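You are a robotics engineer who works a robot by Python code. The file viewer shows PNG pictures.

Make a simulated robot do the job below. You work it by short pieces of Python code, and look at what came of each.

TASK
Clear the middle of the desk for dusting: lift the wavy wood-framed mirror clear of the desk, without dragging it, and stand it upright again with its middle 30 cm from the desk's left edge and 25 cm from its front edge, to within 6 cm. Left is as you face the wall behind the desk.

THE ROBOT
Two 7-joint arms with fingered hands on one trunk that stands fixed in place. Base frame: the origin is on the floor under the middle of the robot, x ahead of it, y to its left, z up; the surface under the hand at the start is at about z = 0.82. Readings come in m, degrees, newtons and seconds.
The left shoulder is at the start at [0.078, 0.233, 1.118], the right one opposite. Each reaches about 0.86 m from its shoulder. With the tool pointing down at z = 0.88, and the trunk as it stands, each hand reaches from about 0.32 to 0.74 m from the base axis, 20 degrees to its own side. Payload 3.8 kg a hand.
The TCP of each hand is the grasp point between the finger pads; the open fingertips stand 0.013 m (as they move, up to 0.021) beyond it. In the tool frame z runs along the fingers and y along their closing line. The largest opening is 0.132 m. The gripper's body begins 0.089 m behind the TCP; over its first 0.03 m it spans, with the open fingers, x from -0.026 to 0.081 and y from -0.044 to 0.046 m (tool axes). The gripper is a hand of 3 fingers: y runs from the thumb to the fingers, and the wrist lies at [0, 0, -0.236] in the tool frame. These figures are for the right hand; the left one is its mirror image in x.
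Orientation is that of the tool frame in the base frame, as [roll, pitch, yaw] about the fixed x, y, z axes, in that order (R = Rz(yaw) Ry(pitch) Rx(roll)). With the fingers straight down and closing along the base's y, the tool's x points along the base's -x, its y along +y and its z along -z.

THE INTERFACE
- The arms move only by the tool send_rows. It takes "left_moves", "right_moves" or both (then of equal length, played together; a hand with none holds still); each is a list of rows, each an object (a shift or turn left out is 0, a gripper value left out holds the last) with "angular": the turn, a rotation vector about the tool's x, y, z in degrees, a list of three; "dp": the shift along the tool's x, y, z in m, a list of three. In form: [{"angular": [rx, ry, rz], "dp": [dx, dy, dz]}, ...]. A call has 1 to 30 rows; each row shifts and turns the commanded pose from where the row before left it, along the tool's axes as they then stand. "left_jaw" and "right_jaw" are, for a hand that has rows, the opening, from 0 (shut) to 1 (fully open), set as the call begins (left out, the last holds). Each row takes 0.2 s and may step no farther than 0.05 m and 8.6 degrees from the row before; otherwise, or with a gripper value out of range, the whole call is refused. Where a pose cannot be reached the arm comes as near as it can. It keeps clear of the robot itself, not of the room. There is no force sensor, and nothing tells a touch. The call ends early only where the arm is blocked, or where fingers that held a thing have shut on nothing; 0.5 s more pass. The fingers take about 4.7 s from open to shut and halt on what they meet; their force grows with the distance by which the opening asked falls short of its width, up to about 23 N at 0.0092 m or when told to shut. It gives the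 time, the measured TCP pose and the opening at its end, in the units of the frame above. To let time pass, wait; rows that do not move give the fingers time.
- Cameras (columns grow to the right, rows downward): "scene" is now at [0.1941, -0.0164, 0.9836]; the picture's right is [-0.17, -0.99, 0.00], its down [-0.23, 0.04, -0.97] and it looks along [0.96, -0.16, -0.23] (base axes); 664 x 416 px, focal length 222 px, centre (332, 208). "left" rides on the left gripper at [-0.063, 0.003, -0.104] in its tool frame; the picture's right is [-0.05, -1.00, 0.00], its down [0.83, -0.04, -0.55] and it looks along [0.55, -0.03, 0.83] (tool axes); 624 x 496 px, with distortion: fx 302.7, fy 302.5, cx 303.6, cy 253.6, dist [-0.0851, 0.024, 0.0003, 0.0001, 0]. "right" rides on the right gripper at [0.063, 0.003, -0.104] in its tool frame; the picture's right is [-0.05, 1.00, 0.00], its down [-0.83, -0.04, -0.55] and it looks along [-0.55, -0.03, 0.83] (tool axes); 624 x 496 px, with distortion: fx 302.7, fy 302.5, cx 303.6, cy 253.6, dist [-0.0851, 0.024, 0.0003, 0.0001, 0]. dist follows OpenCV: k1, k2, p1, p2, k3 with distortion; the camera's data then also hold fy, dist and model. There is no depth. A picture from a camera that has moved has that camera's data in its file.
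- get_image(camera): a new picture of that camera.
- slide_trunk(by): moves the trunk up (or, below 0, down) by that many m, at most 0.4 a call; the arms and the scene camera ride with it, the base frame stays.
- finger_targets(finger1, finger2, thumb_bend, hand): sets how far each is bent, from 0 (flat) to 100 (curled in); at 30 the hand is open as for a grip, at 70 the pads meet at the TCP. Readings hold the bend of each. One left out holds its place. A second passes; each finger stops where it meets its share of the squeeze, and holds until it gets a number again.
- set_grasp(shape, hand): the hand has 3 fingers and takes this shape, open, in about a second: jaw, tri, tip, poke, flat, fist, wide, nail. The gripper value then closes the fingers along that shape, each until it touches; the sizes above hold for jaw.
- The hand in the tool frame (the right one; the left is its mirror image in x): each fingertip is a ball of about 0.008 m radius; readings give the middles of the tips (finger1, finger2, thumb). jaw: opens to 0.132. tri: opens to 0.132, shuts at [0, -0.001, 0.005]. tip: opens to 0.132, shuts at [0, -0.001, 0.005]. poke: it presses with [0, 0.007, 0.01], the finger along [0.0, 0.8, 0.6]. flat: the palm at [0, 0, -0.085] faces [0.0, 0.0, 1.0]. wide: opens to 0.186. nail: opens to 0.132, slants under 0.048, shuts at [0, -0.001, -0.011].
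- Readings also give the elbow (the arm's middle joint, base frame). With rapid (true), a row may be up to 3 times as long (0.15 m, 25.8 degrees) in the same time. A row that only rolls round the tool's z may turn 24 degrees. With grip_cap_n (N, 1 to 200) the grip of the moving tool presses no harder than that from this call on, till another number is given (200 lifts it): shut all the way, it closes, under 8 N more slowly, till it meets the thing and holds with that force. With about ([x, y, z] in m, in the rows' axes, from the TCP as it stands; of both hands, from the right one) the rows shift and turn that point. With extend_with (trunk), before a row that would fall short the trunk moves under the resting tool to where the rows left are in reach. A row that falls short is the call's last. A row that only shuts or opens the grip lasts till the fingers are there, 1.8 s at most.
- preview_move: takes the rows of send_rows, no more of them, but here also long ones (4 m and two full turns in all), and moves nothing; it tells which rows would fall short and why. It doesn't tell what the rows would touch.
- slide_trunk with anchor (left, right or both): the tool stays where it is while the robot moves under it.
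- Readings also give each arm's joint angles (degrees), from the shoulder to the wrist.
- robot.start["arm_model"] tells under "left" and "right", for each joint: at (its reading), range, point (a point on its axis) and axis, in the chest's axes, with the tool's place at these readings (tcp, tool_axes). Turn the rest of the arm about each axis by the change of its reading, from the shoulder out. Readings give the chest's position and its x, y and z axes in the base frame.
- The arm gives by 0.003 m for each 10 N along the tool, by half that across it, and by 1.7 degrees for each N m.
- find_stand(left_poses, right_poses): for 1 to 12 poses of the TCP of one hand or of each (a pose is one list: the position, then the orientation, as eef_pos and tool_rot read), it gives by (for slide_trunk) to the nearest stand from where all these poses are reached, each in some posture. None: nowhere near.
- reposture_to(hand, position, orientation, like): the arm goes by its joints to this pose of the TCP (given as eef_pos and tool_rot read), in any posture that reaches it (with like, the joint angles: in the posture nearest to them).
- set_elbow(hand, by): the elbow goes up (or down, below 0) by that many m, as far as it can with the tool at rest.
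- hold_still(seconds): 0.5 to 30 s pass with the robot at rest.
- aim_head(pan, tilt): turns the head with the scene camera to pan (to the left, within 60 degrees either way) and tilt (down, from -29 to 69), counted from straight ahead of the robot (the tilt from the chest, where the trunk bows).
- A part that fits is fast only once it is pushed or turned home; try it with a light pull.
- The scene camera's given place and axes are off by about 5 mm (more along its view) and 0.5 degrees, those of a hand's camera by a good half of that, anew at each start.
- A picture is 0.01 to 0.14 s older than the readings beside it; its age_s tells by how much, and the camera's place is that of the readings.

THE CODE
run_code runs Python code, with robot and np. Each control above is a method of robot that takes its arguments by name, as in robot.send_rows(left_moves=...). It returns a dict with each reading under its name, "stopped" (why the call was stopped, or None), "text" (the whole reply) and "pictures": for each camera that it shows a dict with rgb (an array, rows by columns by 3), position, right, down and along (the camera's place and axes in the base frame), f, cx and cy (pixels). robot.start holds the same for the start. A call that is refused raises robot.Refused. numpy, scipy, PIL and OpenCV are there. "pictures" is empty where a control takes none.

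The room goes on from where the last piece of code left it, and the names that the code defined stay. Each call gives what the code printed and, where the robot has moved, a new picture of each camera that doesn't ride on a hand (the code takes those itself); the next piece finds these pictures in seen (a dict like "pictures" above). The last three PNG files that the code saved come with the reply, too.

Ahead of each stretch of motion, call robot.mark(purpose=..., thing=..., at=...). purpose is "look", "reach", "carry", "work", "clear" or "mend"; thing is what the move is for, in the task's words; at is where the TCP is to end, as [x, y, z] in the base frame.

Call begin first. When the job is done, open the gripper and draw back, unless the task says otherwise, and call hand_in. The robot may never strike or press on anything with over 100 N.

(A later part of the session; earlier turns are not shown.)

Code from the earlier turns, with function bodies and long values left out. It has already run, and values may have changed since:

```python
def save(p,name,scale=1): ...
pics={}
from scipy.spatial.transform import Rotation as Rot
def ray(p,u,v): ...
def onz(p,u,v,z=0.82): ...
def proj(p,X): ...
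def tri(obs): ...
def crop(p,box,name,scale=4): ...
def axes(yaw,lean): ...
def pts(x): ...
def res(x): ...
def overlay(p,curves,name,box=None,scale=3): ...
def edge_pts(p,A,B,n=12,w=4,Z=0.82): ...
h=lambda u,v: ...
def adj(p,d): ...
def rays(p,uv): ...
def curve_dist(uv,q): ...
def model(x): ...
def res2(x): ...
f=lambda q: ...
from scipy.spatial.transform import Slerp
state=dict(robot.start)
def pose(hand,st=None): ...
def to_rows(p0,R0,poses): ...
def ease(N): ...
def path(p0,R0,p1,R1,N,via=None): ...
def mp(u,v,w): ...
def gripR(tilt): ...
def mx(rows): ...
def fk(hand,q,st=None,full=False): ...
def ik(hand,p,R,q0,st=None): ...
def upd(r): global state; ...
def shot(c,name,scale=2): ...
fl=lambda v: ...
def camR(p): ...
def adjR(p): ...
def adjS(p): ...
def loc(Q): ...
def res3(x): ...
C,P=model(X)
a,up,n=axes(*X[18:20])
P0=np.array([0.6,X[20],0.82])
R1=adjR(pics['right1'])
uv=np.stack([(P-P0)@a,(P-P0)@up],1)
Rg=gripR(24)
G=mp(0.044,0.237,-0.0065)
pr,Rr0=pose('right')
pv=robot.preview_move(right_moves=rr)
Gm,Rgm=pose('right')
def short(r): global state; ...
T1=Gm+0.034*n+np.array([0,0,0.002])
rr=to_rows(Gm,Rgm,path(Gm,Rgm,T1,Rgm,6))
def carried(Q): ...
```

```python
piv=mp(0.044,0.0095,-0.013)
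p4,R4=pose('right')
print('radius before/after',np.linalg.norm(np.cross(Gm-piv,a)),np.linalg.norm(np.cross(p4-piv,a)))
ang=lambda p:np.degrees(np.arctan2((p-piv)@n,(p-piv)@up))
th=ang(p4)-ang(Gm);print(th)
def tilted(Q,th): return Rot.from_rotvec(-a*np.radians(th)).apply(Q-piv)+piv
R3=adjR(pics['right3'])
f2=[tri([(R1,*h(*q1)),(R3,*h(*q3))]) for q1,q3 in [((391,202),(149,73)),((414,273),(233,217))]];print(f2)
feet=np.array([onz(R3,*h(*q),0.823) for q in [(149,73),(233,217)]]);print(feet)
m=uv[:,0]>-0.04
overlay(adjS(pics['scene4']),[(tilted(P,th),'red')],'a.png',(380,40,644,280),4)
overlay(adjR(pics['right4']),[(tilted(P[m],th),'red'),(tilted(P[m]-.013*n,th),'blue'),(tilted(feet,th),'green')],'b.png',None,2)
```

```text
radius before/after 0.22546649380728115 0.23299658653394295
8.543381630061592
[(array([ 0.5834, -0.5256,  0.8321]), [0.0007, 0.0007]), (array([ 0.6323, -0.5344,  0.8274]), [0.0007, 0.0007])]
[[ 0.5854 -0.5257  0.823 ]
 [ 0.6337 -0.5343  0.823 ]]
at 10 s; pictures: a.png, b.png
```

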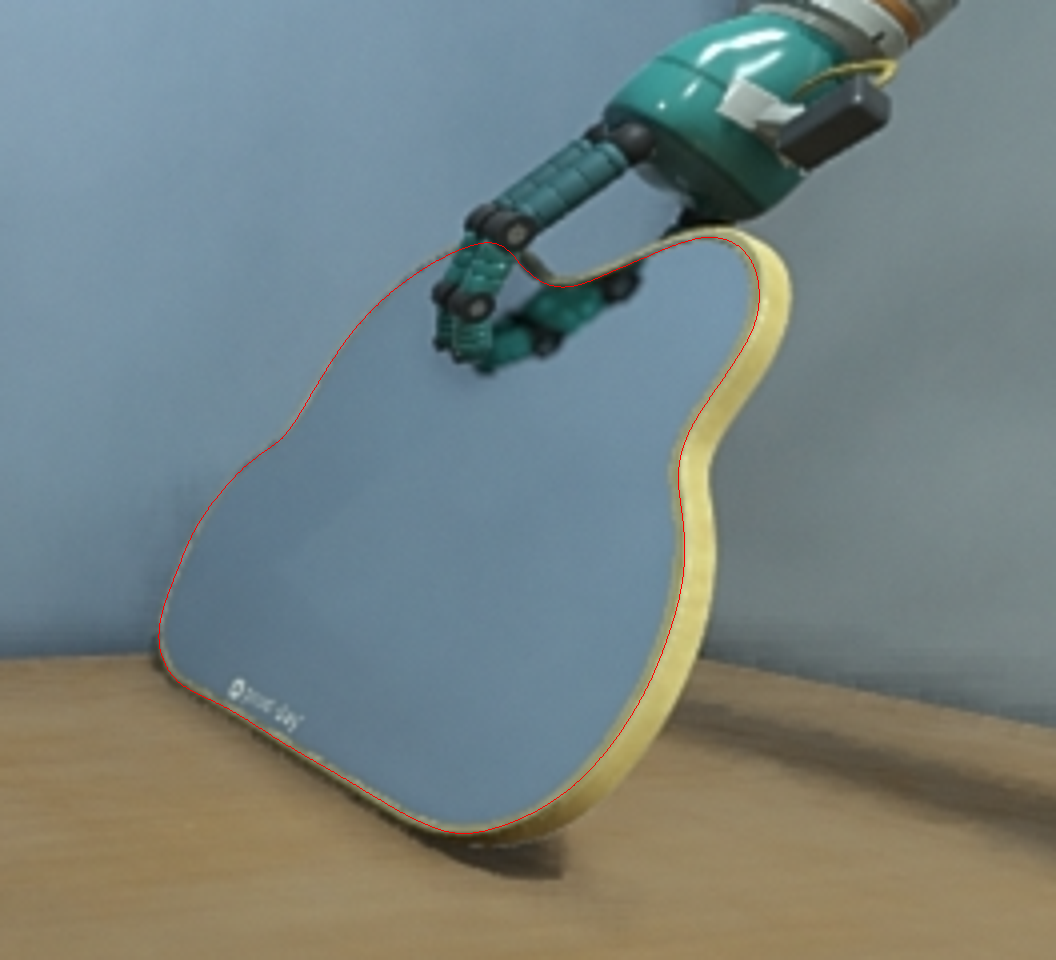

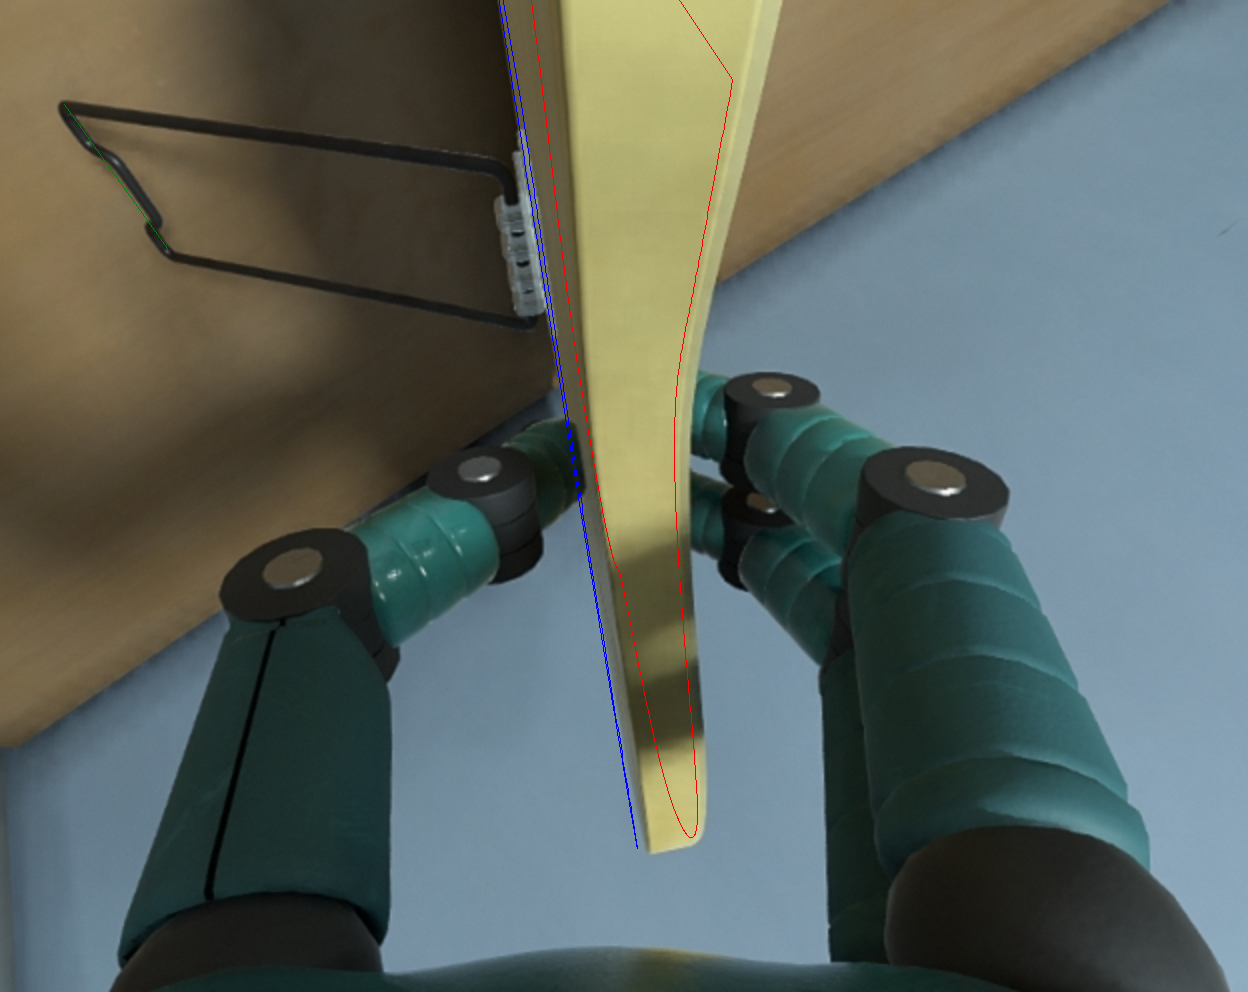

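```python
print(state['text'])
r=robot.get_image(camera='right');print(r['text'])
crop(pics['right4'],(200,150,440,330),'a.png',5)
crop(pics['scene4'],(470,80,550,150),'b.png',12)
for q in ([69.2, 80.1, -12.5, 61.9, -81.2, 85.9, 104.1],[69.2, 80.0, -12.5, 61.9, -81.2, 85.8, 104.1],state['right_joint angles']):
    p,R=fk('right',q);print(p,R.as_euler('xyz',degrees=True))
print(T1-Gm)
```

```text
clock: 9.5
left_eef_pos: [0.3807, 0.359, 1.0685]
left_tool_rot: [180.0, -0.1, -179.8]
left_width: 0.1319
left_shape: jaw
left_bend: [30.0, 30.0, 30.0]
left_fingertips: [[-0.0124, 0.0739, 0.0051], [0.0115, 0.0734, 0.0052], [0.0009, -0.0749, 0.0037]]
left_joint angles: [129.2, 105.6, -78.0, 116.4, -63.3, 104.6, -47.6]
left_elbow: [0.1519, 0.5335, 1.219]
right_eef_pos: [0.625, -0.4578, 1.0377]
right_tool_rot: [146.1, 20.3, 157.2]
right_width: 0.0086
right_shape: jaw
right_bend: [68.0, 67.0, 68.0]
right_fingertips: [[0.0115, 0.0112, 0.0051], [-0.0116, 0.0131, 0.0044], [0.0003, -0.0112, 0.0038]]
right_joint angles: [72.0, 80.0, -13.7, 66.6, -82.1, 86.2, 110.1]
right_elbow: [0.2451, -0.5161, 1.0944]
right joints allow a turn about the tool's z of: [60.0, -280.0]
trunk travel left (down, up): [-0.4, 0.081]
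chest position: [0.0332, -0.001, 1.1015]
chest axes: [[0.9148, 0.0001, -0.404], [0.0, 1.0, 0.0003], [0.404, -0.0003, 0.9148]]
head pan, tilt: [-9.7, 13.6]
taken
[ 0.6207 -0.4873  1.0165] [145.8265  20.1196 157.157 ]
[ 0.6213 -0.4866  1.0162] [145.7262  20.1478 157.147 ]
[ 0.6246 -0.4571  1.0378] [145.906   20.2541 157.1951]
[0.0048 0.0285 0.02  ]
at 10 s; pictures: a.png, b.png
```

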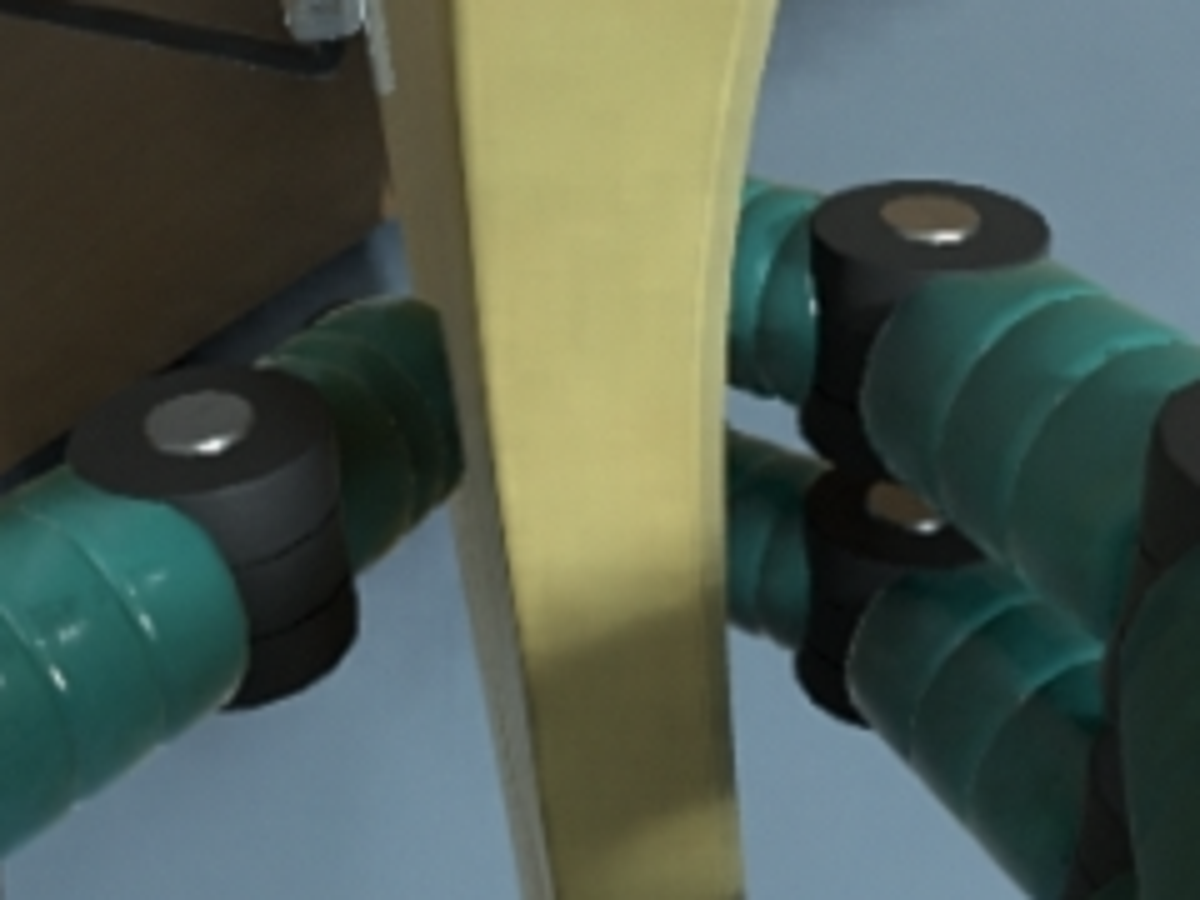

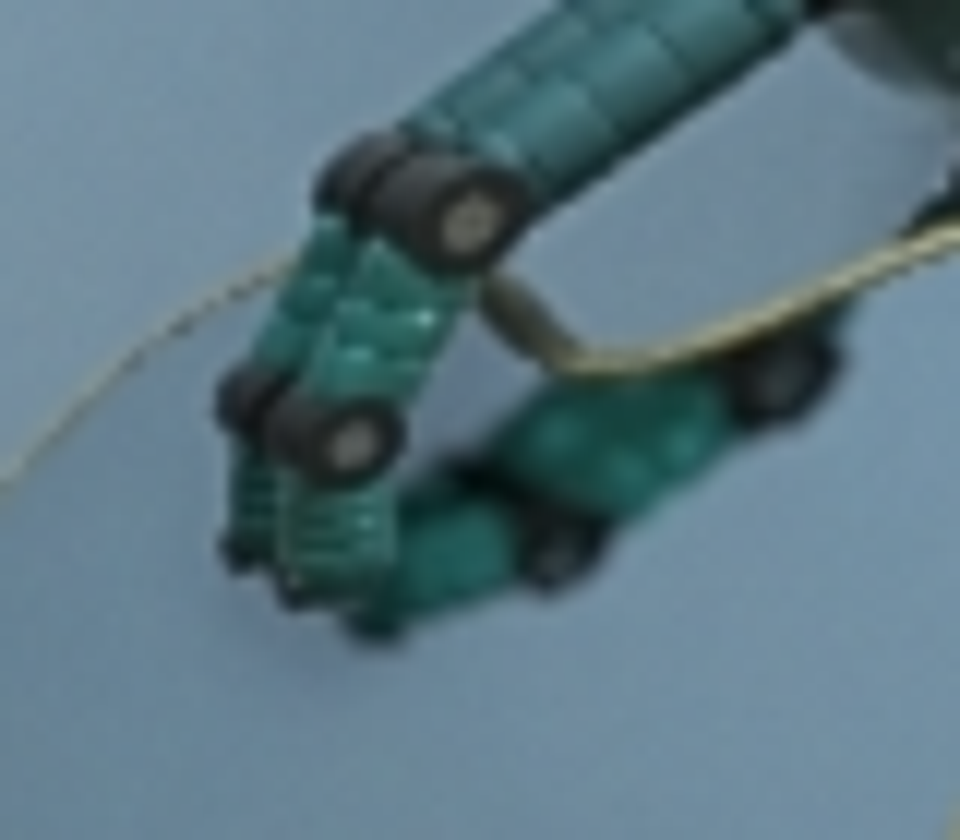

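```python
for nm,A_,B_ in [('right2',h(690,335),h(1190,10)),('right3',h(690,335),h(1190,10)),('right4',h(730,272),h(1150,12))]:
    p=adjR(pics[nm]);e=edge_pts(p,A_,B_,5,5)
    print(nm,p['position'],np.array([onz(p,*q,0.8219)[0] for q in e]))
for nm,q in [('right2',(66,753)),('right3',(66,753)),('right4',(20,747))]:
    p=adjR(pics[nm]);print(onz(p,*h(*q),0.8219))
S3,S4=adjS(pics['scene3']),adjS(pics['scene4'])
R4c=adjR(pics['right4'])
for r3,s3,r4,s4 in [((937,476),(521.25,110.75),(935,478),(509,98.75)),((775,386),(510.75,128.25),(771,387),(499.75,116.75))]:
    X3,e3=tri([(R3,*h(*r3)),(S3,s3[0]-.5,s3[1]-.5)]);X4,e4=tri([(R4c,*h(*r4)),(S4,s4[0]-.5,s4[1]-.5)])
    print(X3,e3,X4,e4,X4-X3)
    print('pred shift',proj(S4,carried(X3))-proj(S3,X3),'seen',np.array(s4)-s3)
print(p4-Gm)
```

```text
right2 [ 0.5171 -0.5043  1.0772] [0.8489 0.8491 0.8487 0.8483 0.8487]
right3 [ 0.5174 -0.5039  1.0768] [0.8488 0.8484 0.8487 0.8491 0.8489]
right4 [ 0.5215 -0.4751  1.0994] [0.8498 0.8499 0.8499 0.8498 0.8497]
[ 0.8514 -0.85    0.8219]
[ 0.8514 -0.8486  0.8219]
[ 0.8525 -0.8509  0.8219]
[ 0.5902 -0.4585  1.063 ] [0.0014, 0.0014] [ 0.594  -0.4303  1.0847] [0.0007, 0.0007] [0.0039 0.0281 0.0218]
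pred shift [[-11.6933 -12.2821]] seen [-12.25 -12.  ]
[ 0.6037 -0.4572  1.0319] [0.0018, 0.0018] [ 0.6067 -0.4298  1.0539] [0.0012, 0.0012] [0.0029 0.0274 0.022 ]
pred shift [[-11.1994 -11.4454]] seen [-11.  -11.5]
[0.003  0.0273 0.0217]
at 10 s; pictures: none, as the robot has not moved
```

```python
robot.mark(purpose='mend',thing='wavy wood-framed mirror',at=fl(p4))
r=robot.send_rows(right_moves=[{'dp':[0,0,0]}],right_jaw=0.0,grip_cap_n=200);short(r);print(r['chest axes'],r['right_bend'])
shot('right','right5')
```

```text
{'stopped': None, 'clock': 10.0, 'right_eef_pos': [0.625, -0.4578, 1.0377], 'right_tool_rot': [146.0, 20.4, 157.2], 'right_width': 0.0086, 'right_fingertips': [[0.0115, 0.0112, 0.0051], [-0.0116, 0.0131, 0.0044], [0.0003, -0.0112, 0.0038]], 'right_joint angles': [72.0, 80.0, -13.7, 66.6, -82.1, 86.2, 110.1], 'right_elbow': [0.2451, -0.5161, 1.0944], 'chest position': [0.0332, -0.0009, 1.1015]}
[[0.9147, 0.0001, -0.4041], [0.0, 1.0, 0.0003], [0.4041, -0.0003, 0.9147]] [68.0, 67.0, 68.0]
at 10 s; pictures: scene, right5.png
```

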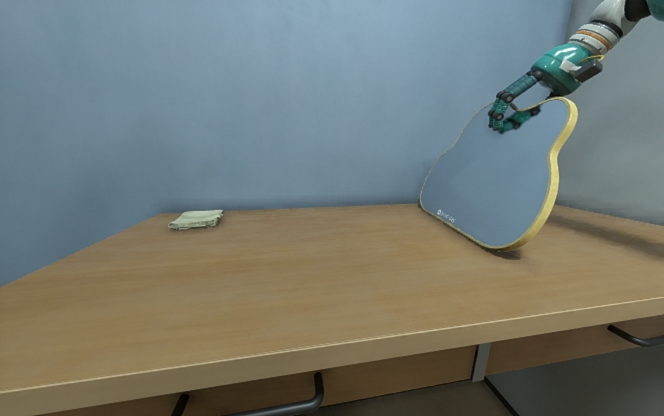

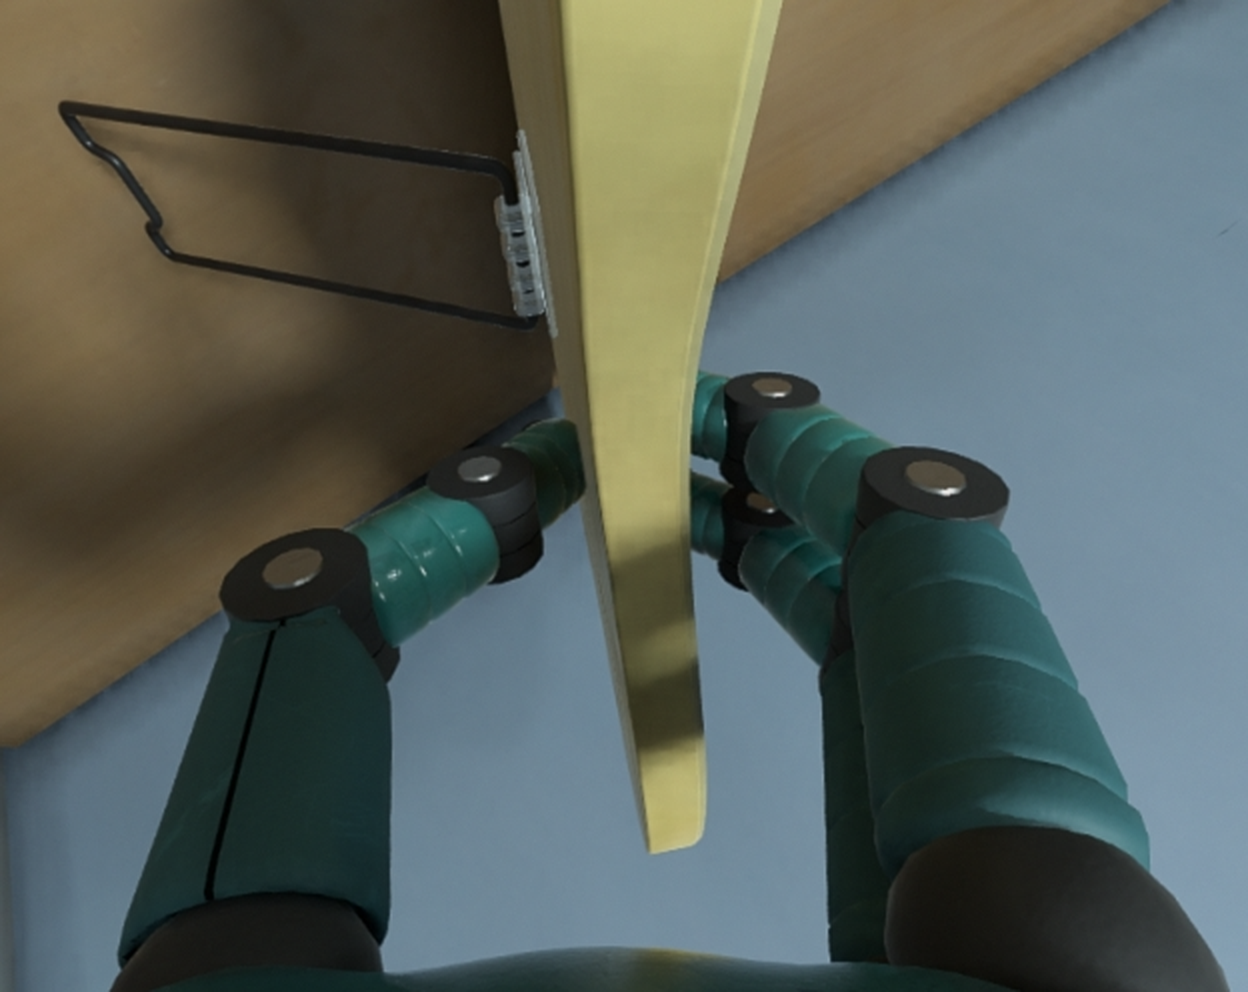

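```python
r=robot.finger_targets(finger1=80,finger2=80,thumb_bend=80,hand='right');short(r);print(r['chest axes'],r['right_bend'])
shot('right','right6')
```

```text
{'stopped': None, 'clock': 10.9, 'right_eef_pos': [0.625, -0.4578, 1.0377], 'right_tool_rot': [145.9, 20.3, 157.2], 'right_width': 0.0103, 'right_fingertips': [[0.0117, 0.0122, 0.0055], [-0.0116, 0.0131, 0.0044], [0.0003, -0.0112, 0.0038]], 'right_joint angles': [72.0, 80.0, -13.7, 66.6, -82.1, 86.2, 110.1], 'right_elbow': [0.2451, -0.5161, 1.0944], 'chest position': [0.0332, -0.0009, 1.1015]}
[[0.9147, 0.0001, -0.4041], [0.0, 1.0, 0.0003], [0.4041, -0.0003, 0.9147]] [68.0, 67.0, 68.0]
at 11 s; pictures: scene, right6.png
```

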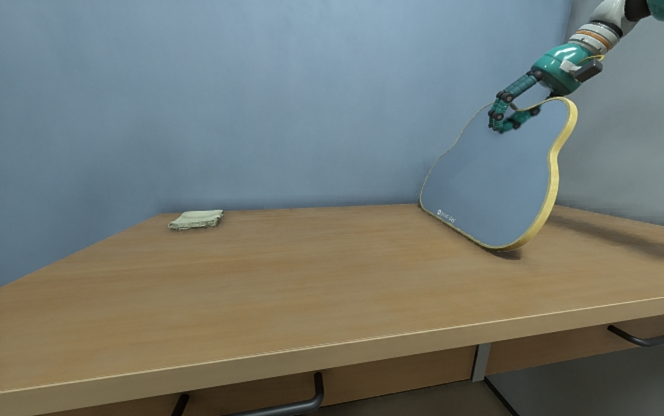

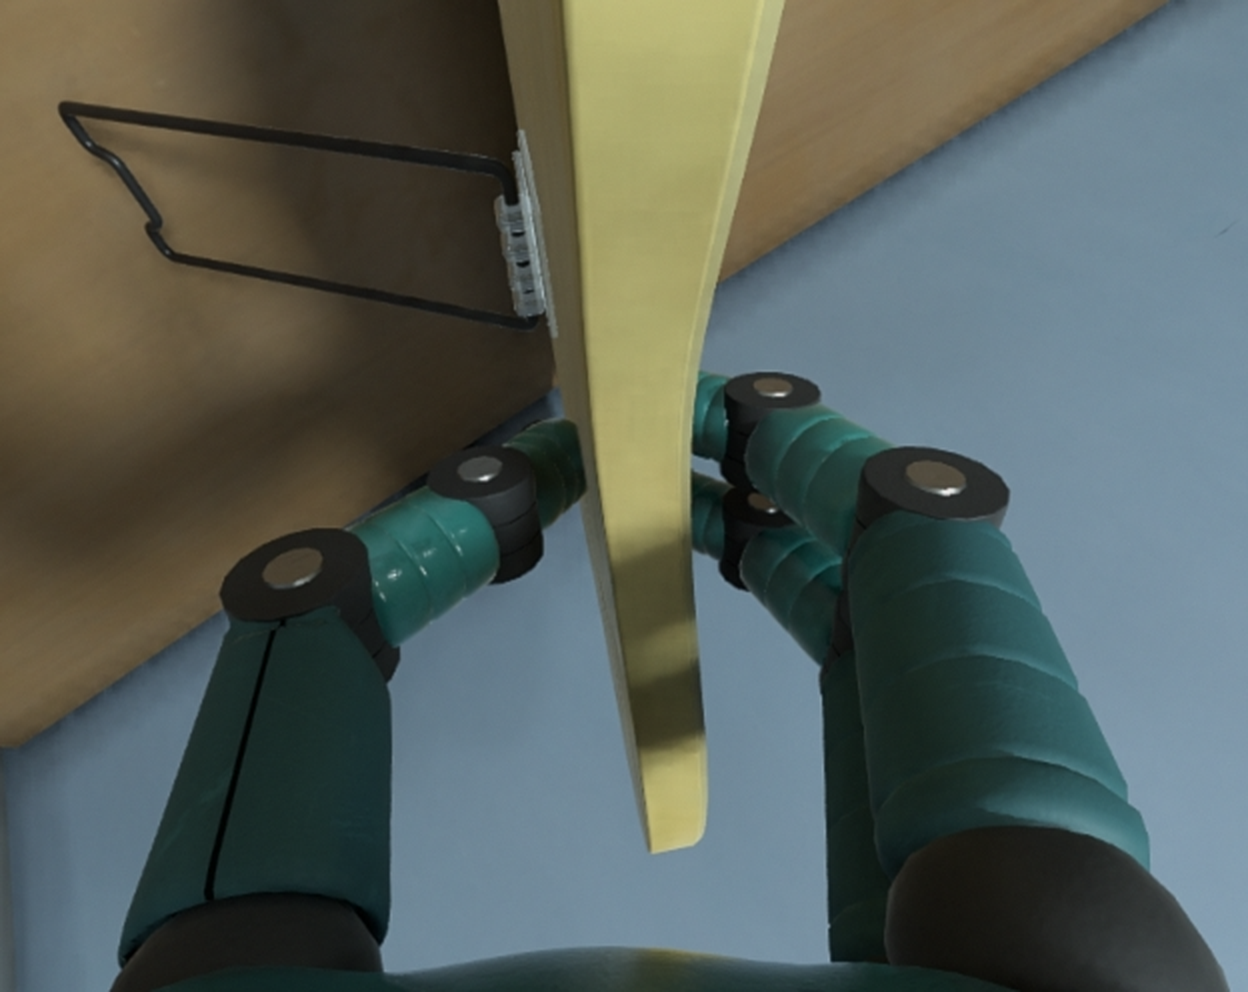

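```python
p4,R4=pose('right')
RT=lambda t:Rot.from_rotvec(-a*np.radians(t))
th0=8.8;th1=28.5
sl=Slerp([0,1],Rot.concatenate([R4,RT(th1)*Rgm]))
ps=[(tilted(p4,(th1-th0)*s),sl(min(s,1))) for s in ease(8)]
pT,RTt=ps[-1]
ps+=[(pT+np.array([0,0,dz]),RTt) for dz in (0.003,0.008,0.012,0.014)]
rr=to_rows(p4,R4,ps);print(pT,mx(rr))
pv=robot.preview_move(right_moves=rr);print(pv['text'])
if pv['text'].startswith('every row'):
    robot.mark(purpose='carry',thing='wavy wood-framed mirror',at=fl(ps[-1][0]))
    r=robot.send_rows(right_moves=rr,right_jaw=0.0);short(r);print(r['chest axes'])
    pa=robot.get_image(camera='right')['pictures']['right'];pb=robot.get_image(camera='scene')['pictures']['scene']
    pics['right7']=pa;pics['scene7']=pb;save(pa,'right7.png',2)
    overlay(adjS(pb),[(tilted(P,th1),'blue'),(tilted(P,th1)+[0,0,.014],'red')],'a.png',(380,40,644,280),4)
```

```text
[ 0.6381 -0.3809  1.0541] (np.float64(0.015325847265164696), np.float64(5.413951447845178))
every row is in reach
right fingertips at the last pose, as now bent (base frame): [[0.632, -0.366, 1.057], [0.654, -0.37, 1.066], [0.638, -0.391, 1.062]]
{'stopped': None, 'clock': 13.7, 'right_eef_pos': [0.6395, -0.38, 1.0641], 'right_tool_rot': [176.1, 23.8, 168.8], 'right_width': 0.0086, 'right_fingertips': [[0.0119, 0.012, 0.0046], [-0.0114, 0.012, 0.005], [0.0001, -0.0114, 0.0044]], 'right_joint angles': [94.3, 72.6, -32.9, 79.2, -106.2, 99.8, 123.9], 'right_elbow': [0.3003, -0.4691, 1.1265], 'chest position': [0.035, -0.0014, 1.0998]}
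[[0.9143, 0.0002, -0.4051], [0.0, 1.0, 0.0004], [0.4051, -0.0003, 0.9143]]
at 14 s; pictures: scene, right7.png, a.png
```

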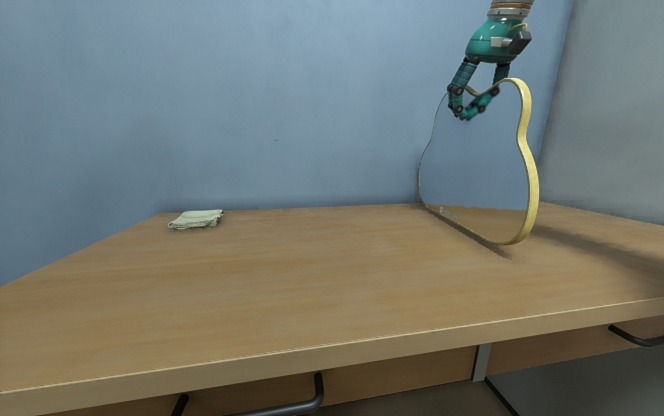

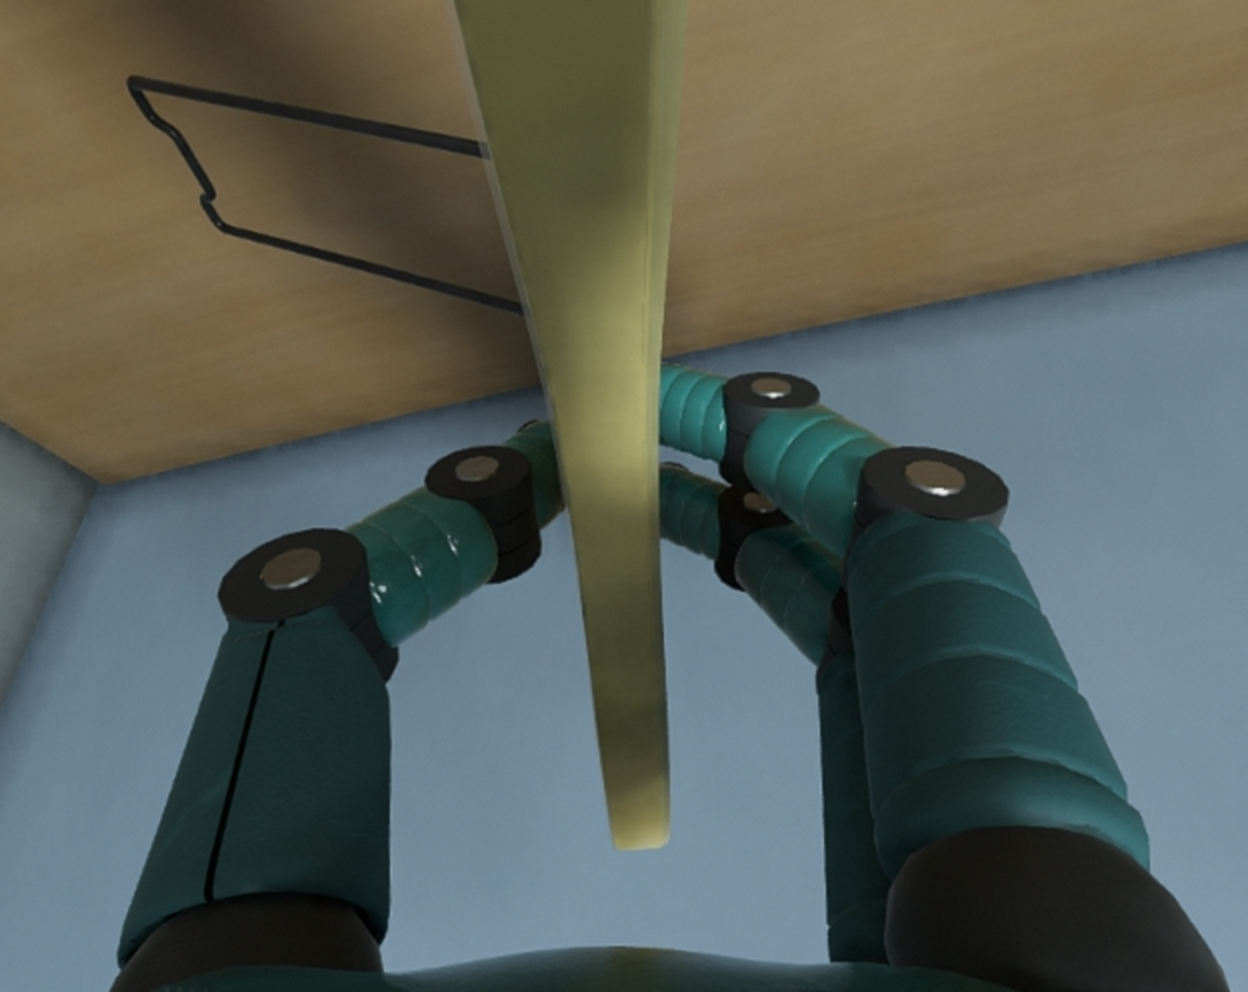

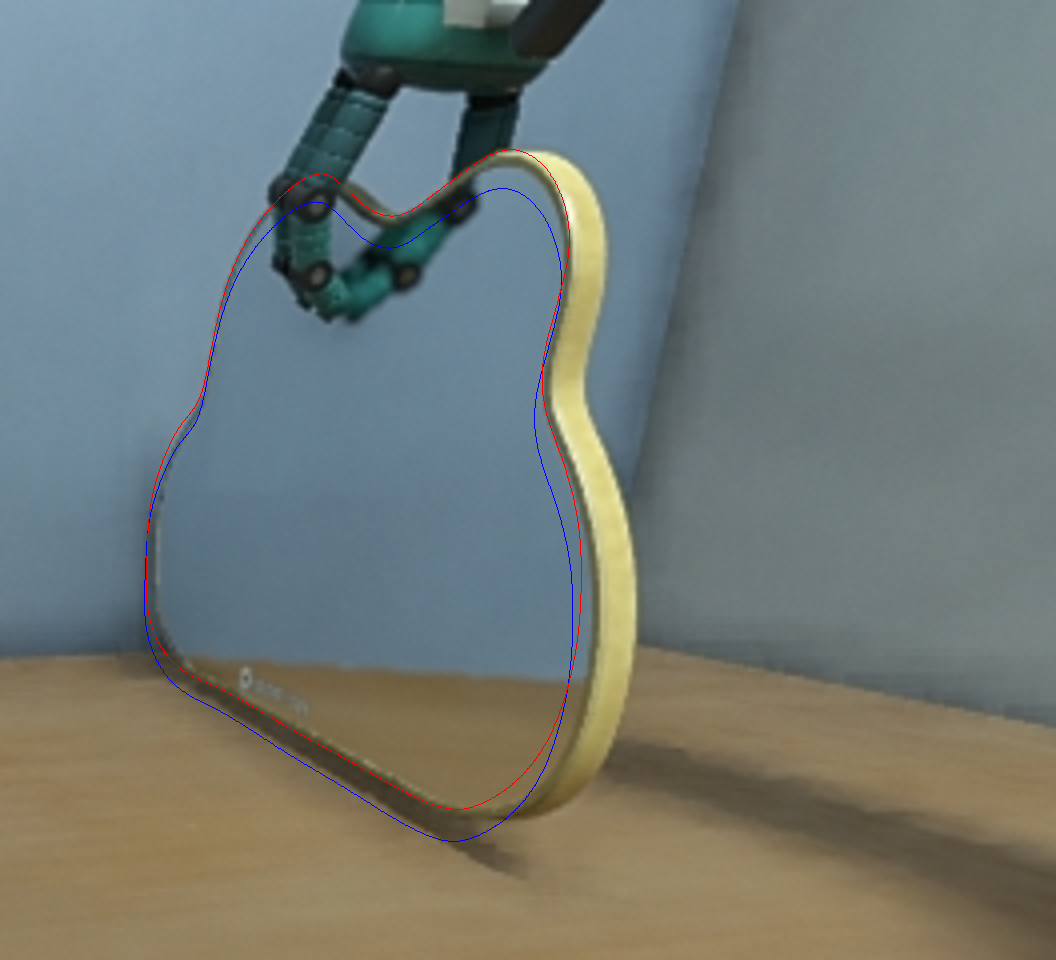

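```python
hd=np.array([-a[1],a[0],0]);mid0=P0+0.045*a-0.083*hd
shift=np.array([0.60,0.047,0.82])-mid0;print(mid0,shift)
p7,R7=pose('right')
end=piv+shift+0.002*hd+((p7-piv)@a)*a;end[2]=p7[2]+0.003
mj=lambda t:(lambda s:10*s**3-15*s**4+6*s**5)(np.clip(t,0,1))
N=22;ps=[]
for i in range(1,N+1):
    q=p7.copy()
    q[0]+=(end[0]-p7[0])*mj(i/12);q[1]+=(end[1]-p7[1])*mj((i-1)/(N-1))
    q[2]+=0.04*mj(i/7)-(0.04-(end[2]-p7[2]))*mj((i-(N-7))/7)
    ps.append((q,R7))
rr=to_rows(p7,R7,ps);print(end,mx(rr))
fin=[(tilted(p4,-th0)+shift,Rgm)];fin.append((fin[0][0]-0.09*Rgm.as_matrix()[:,2],Rgm))
pv=robot.preview_move(right_moves=to_rows(p7,R7,ps+fin));print(pv['text'])
if pv['text'].startswith('every row'):
    robot.mark(purpose='carry',thing='wavy wood-framed mirror',at=fl(end))
    r=robot.send_rows(right_moves=rr);short(r);print(r['chest axes'])
    pa=robot.get_image(camera='right')['pictures']['right'];pb=robot.get_image(camera='scene')['pictures']['scene']
    pics['right8']=pa;pics['scene8']=pb;save(pa,'right8.png',2)
    overlay(adjS(pb),[(tilted(P,31)+shift,'blue'),(tilted(P,31)+shift+[0,0,.013],'red')],'a.png',(100,0,400,330),3)
```

```text
[ 0.6304 -0.4393  0.82  ] [-0.0304  0.4863  0.    ]
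[0.6106 0.1151 1.0671] (np.float64(0.04414204993792343), np.float64(0.0))
every row is in reach
right fingertips at the last pose, as now bent (base frame): [[0.537, -0.025, 1.09], [0.558, -0.033, 1.099], [0.544, -0.049, 1.083]]
{'stopped': None, 'clock': 19.3, 'right_eef_pos': [0.6089, 0.1129, 1.0665], 'right_tool_rot': [176.2, 23.8, 168.8], 'right_width': 0.0085, 'right_fingertips': [[0.0119, 0.012, 0.0046], [-0.0114, 0.012, 0.005], [0.0002, -0.0109, 0.0042]], 'right_joint angles': [128.7, 15.4, -61.8, 53.6, -109.0, 97.6, 163.7], 'right_elbow': [0.3776, -0.1355, 1.1957], 'chest position': [0.0338, -0.0001, 1.1018]}
[[0.9152, 0.0, -0.403], [0.0, 1.0, -0.0001], [0.403, 0.0001, 0.9152]]
at 19 s; pictures: scene, right8.png, a.png
```

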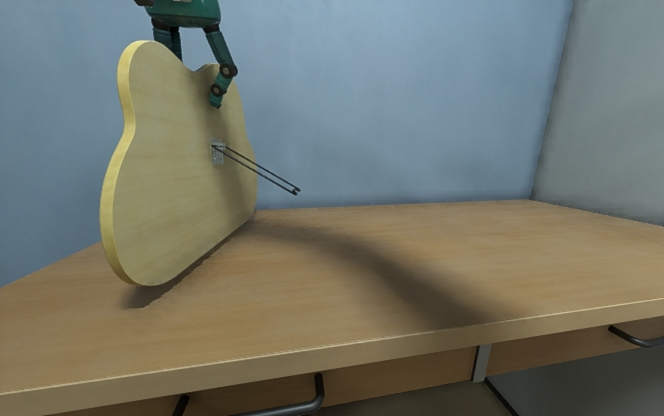

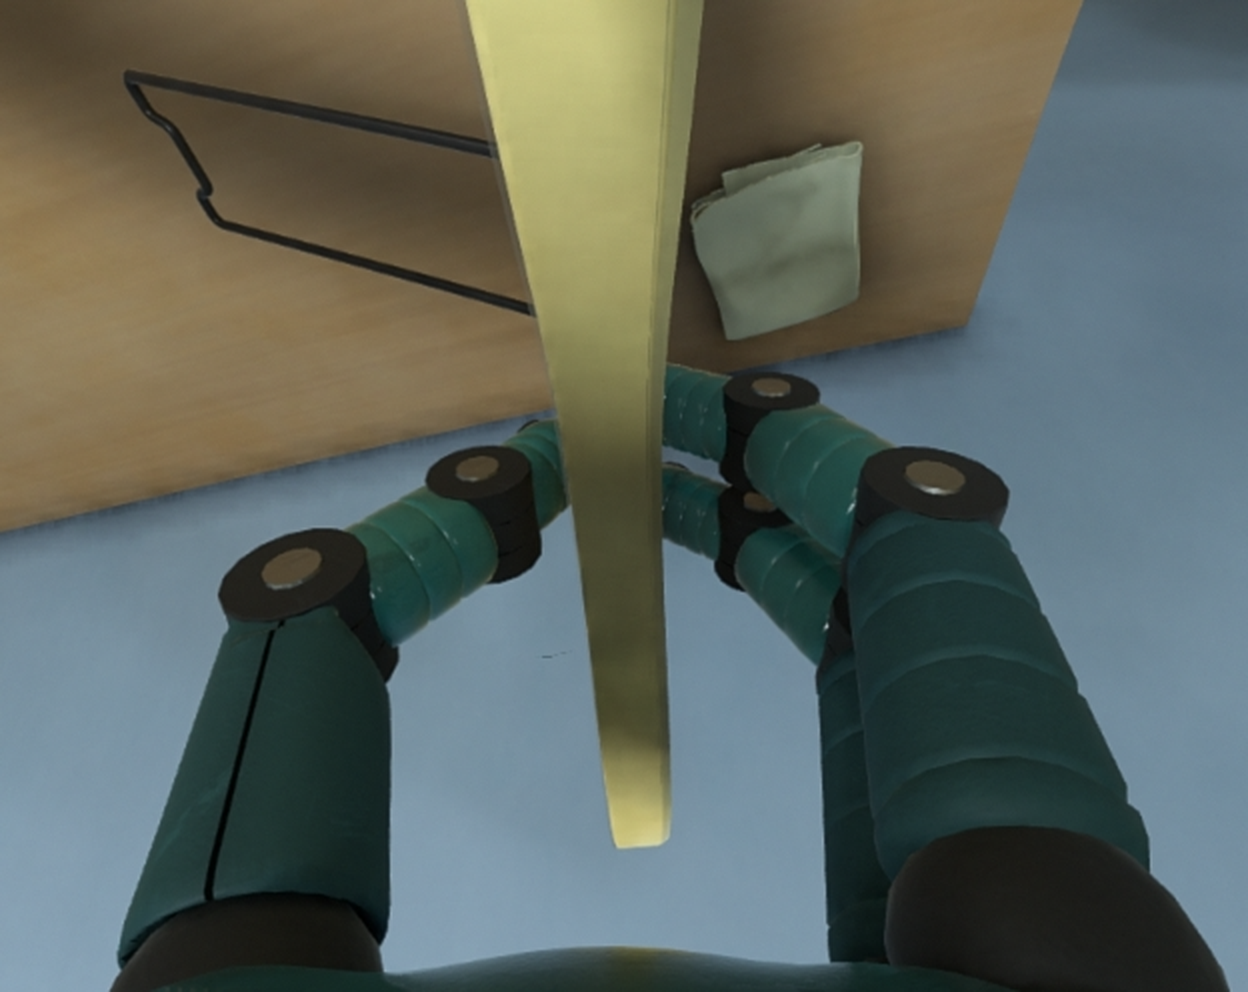

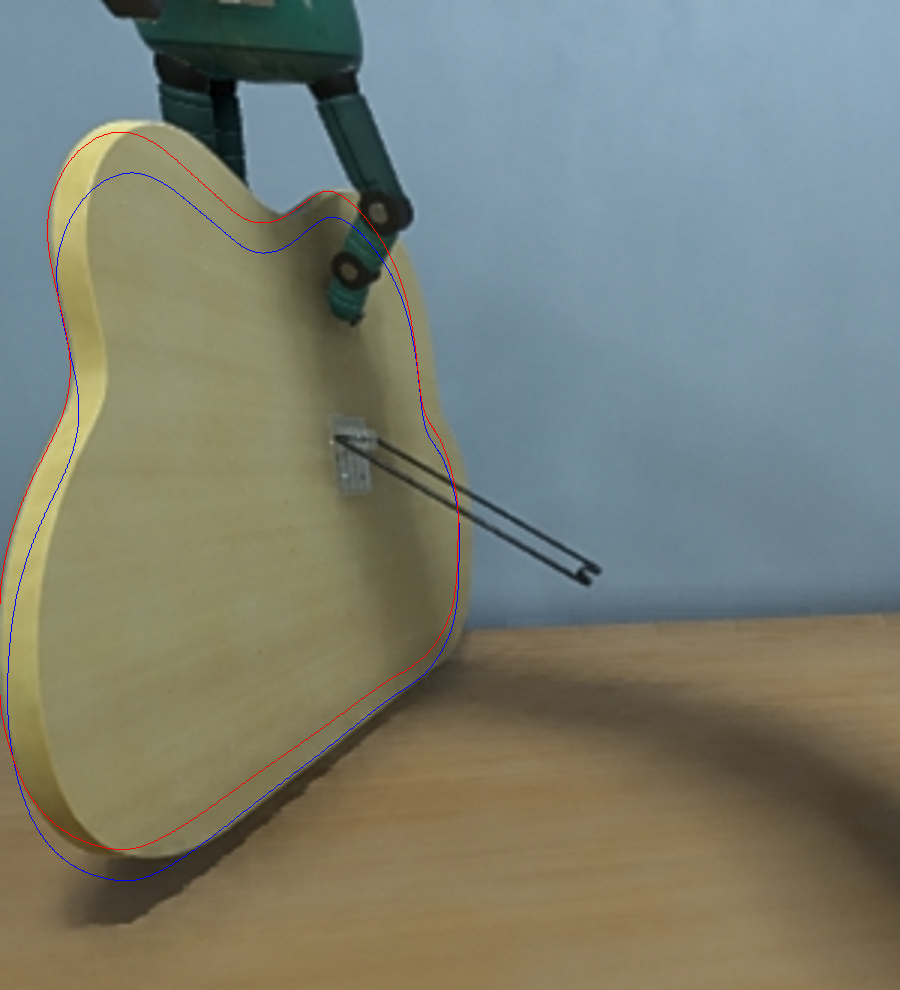

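```python
p8,R8=pose('right')
piv2=p8-0.0025*hd;piv2[2]=piv[2]
rad=0.2335
top=piv2+0.0025*hd+[0,0,rad]
off=(p8+[0,0,-0.016])-top;print('offset',off)
g_rel=(Gm-piv)-((Gm-piv)@a)*a
tot=np.degrees(np.arccos(g_rel@(top-piv2)/np.linalg.norm(g_rel)/np.linalg.norm(top-piv2)))-0.5;print(tot)
ps=[(p8+[0,0,-d],R8) for d in (0.004,0.010,0.014,0.016)]
sl=Slerp([0,1],Rot.concatenate([R8,Rgm]))
ps+=[(piv2+RT(-tot*s).apply(top+off-piv2),sl(min(s,1))) for s in ease(11)]
rr=to_rows(p8,R8,ps);print(ps[-1][0],mx(rr))
# the commanded pose stands about 4 mm above the measured one (sag under load): keep that offset vertical
ps=ps[:4]+[(piv2+RT(-tot*s).apply(top-piv2)+off,sl(min(s,1))) for s in ease(11)]
rr=to_rows(p8,R8,ps);print(ps[-1][0],mx(rr))
pv=robot.preview_move(right_moves=rr);print(pv['text'])
print(robot.preview_move(right_moves=[{'dp':[0,0,0]}])['text'])
print('tips from measured pose',p8+R8.apply(state['right_fingertips']))
```

```text
offset [ 0.      0.     -0.0042]
30.34502419619722
[ 0.5894 -0.0016  1.0203] (np.float64(0.01728011738368758), np.float64(4.0492652499628194))
[ 0.5891 -0.0037  1.0198] (np.float64(0.017596407366929925), np.float64(4.0492652499628194))
every row is in reach
right fingertips at the last pose, as now bent (base frame): [[0.582, 0.014, 1.019], [0.603, 0.006, 1.028], [0.589, -0.01, 1.012]]
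every row is in reach
right fingertips at the last pose, as now bent (base frame): [[0.601, 0.128, 1.059], [0.623, 0.124, 1.069], [0.608, 0.104, 1.063]]
tips from measured pose [[0.6021 0.1268 1.0582]
 [0.6232 0.1226 1.0673]
 [0.6086 0.1022 1.0619]]
at 19 s; pictures: scene
```

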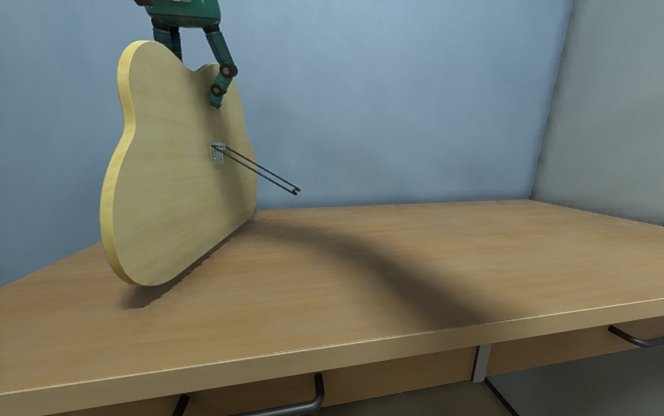

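```python
ps=[(p8+[0,0,-d],R8) for d in (0.004,0.009,0.0125,0.0142)]
ps+=[(piv2+RT(-tot*s).apply(top-piv2)+[0,0,-0.0024+0.001*s],sl(min(s,1))) for s in ease(11)]
rr=to_rows(p8,R8,ps);print(ps[-1][0],mx(rr))
robot.mark(purpose='carry',thing='wavy wood-framed mirror',at=fl(ps[-1][0]))
r=robot.send_rows(right_moves=rr);short(r);print(r['chest axes'])
pa=robot.get_image(camera='right')['pictures']['right'];pb=robot.get_image(camera='scene')['pictures']['scene']
pics['right9']=pa;pics['scene9']=pb
sh2=shift+(p8-end)*[1,1,0]
overlay(adjR(pa),[(feet+sh2,'green')],'b.png',None,2)
overlay(adjS(pb),[(P+sh2,'red'),(feet+sh2,'green')],'a.png',(100,40,400,330),3)
```

```text
[ 0.5891 -0.0037  1.0226] (np.float64(0.017561172723688498), np.float64(4.0492652499628194))
{'stopped': None, 'clock': 22.7, 'right_eef_pos': [0.5883, -0.0045, 1.0237], 'right_tool_rot': [145.5, 19.7, 157.2], 'right_width': 0.0087, 'right_fingertips': [[0.0118, 0.0117, 0.0042], [-0.0114, 0.012, 0.005], [-0.0002, -0.0129, 0.004]], 'right_joint angles': [90.0, 36.9, -29.0, 103.1, -121.3, 94.1, 172.7], 'right_elbow': [0.3849, -0.3199, 1.0245], 'chest position': [0.0343, 0.0006, 1.1002]}
[[0.9145, 0.0001, -0.4045], [0.0, 1.0, 0.0003], [0.4045, -0.0003, 0.9145]]
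at 23 s; pictures: scene, b.png, a.png
```

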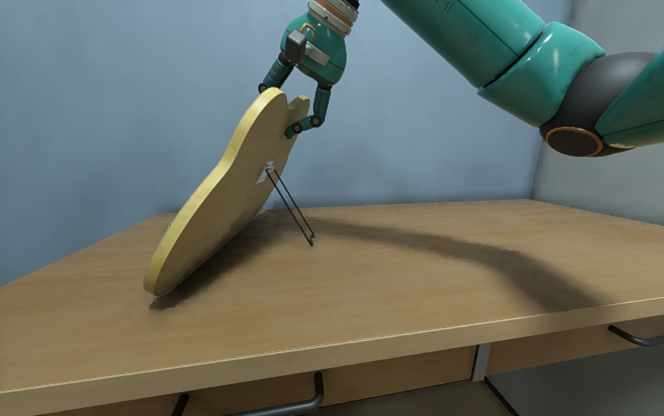

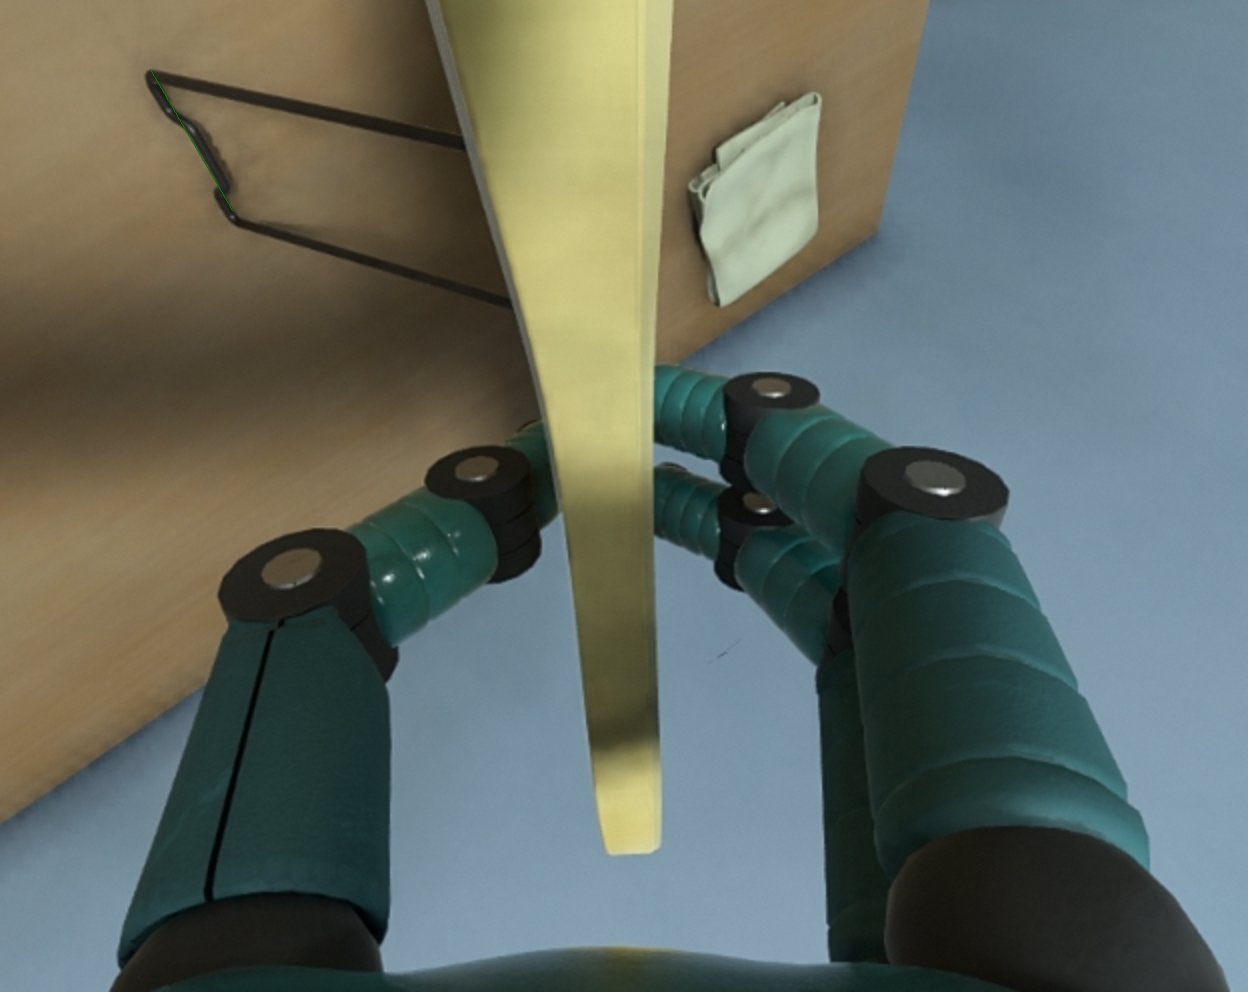

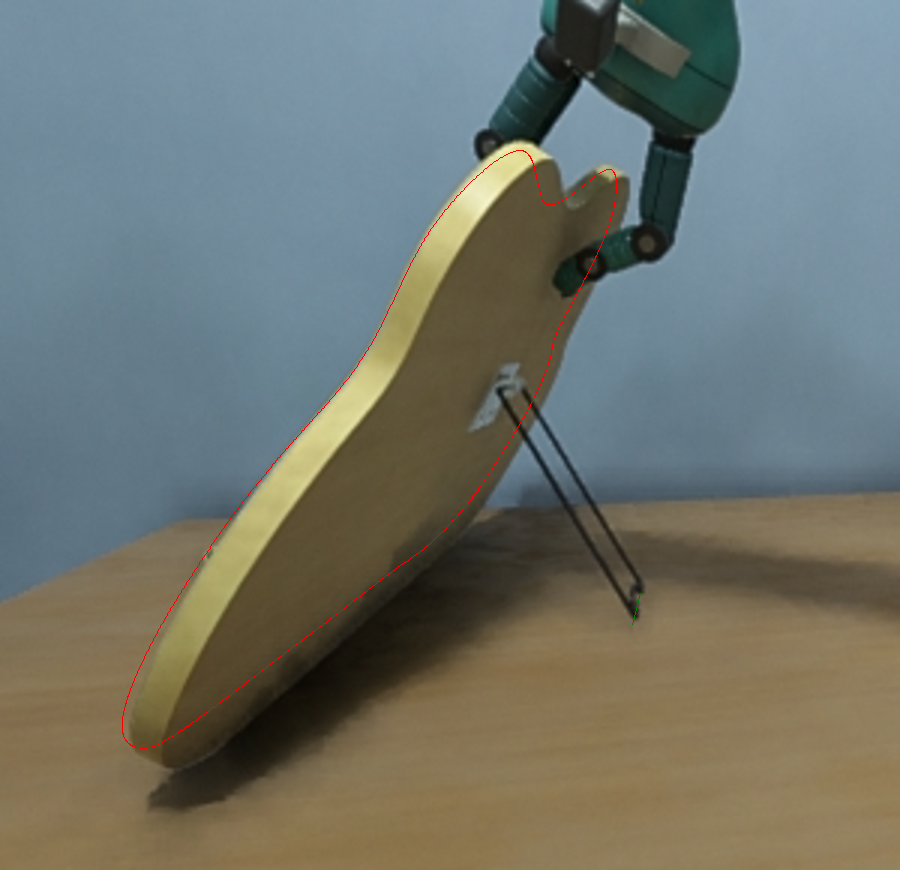

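```python
p9,R9=pose('right')
robot.mark(purpose='clear',thing='wavy wood-framed mirror',at=fl(p9))
r=robot.send_rows(right_moves=[{'dp':[0,0,0]}],right_jaw=0.4);short(r)
pa=robot.get_image(camera='right')['pictures']['right'];pb=robot.get_image(camera='scene')['pictures']['scene']
pics['right10']=pa;pics['scene10']=pb
overlay(adjR(pa),[(feet+sh2,'green')],'b.png',None,2)
overlay(adjS(pb),[(P+sh2,'red'),(feet+sh2,'green')],'a.png',(100,40,400,330),3)
p9,R9=pose('right')
OUT=np.array([0.46,-0.25,1.14]);via=p9+0.14*up-0.05*a
ps=path(p9,R9,OUT,R9,14,via=via);rr=to_rows(p9,R9,ps);print(mx(rr));print([loc(q-sh2).round(3) for q,_ in ps[:8]])
print(robot.preview_move(right_moves=rr)['text'])
```

```text
{'stopped': None, 'clock': 24.8, 'right_eef_pos': [0.5889, -0.0028, 1.0224], 'right_tool_rot': [145.6, 19.7, 157.4], 'right_width': 0.0528, 'right_fingertips': [[0.0123, 0.034, 0.0056], [-0.0124, 0.0336, 0.0049], [-0.0009, -0.0348, 0.0044]], 'right_joint angles': [90.1, 36.7, -29.3, 102.7, -121.4, 93.9, 172.4], 'right_elbow': [0.3816, -0.3173, 1.0267], 'chest position': [0.034, 0.0009, 1.1002]}
(np.float64(0.03436800784799989), np.float64(0.0))
[array([ 0.042,  0.245, -0.005]), array([ 0.039,  0.255, -0.005]), array([ 0.033,  0.271, -0.007]), array([ 0.025,  0.293, -0.01 ]), array([ 0.017,  0.317, -0.018]), array([ 0.007,  0.344, -0.029]), array([-0.003,  0.371, -0.045]), array([-0.012,  0.398, -0.066])]
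every row is in reach
right fingertips at the last pose, as now bent (base frame): [[0.455, -0.214, 1.151], [0.476, -0.223, 1.16], [0.456, -0.276, 1.12]]
at 25 s; pictures: scene, b.png, a.png
```

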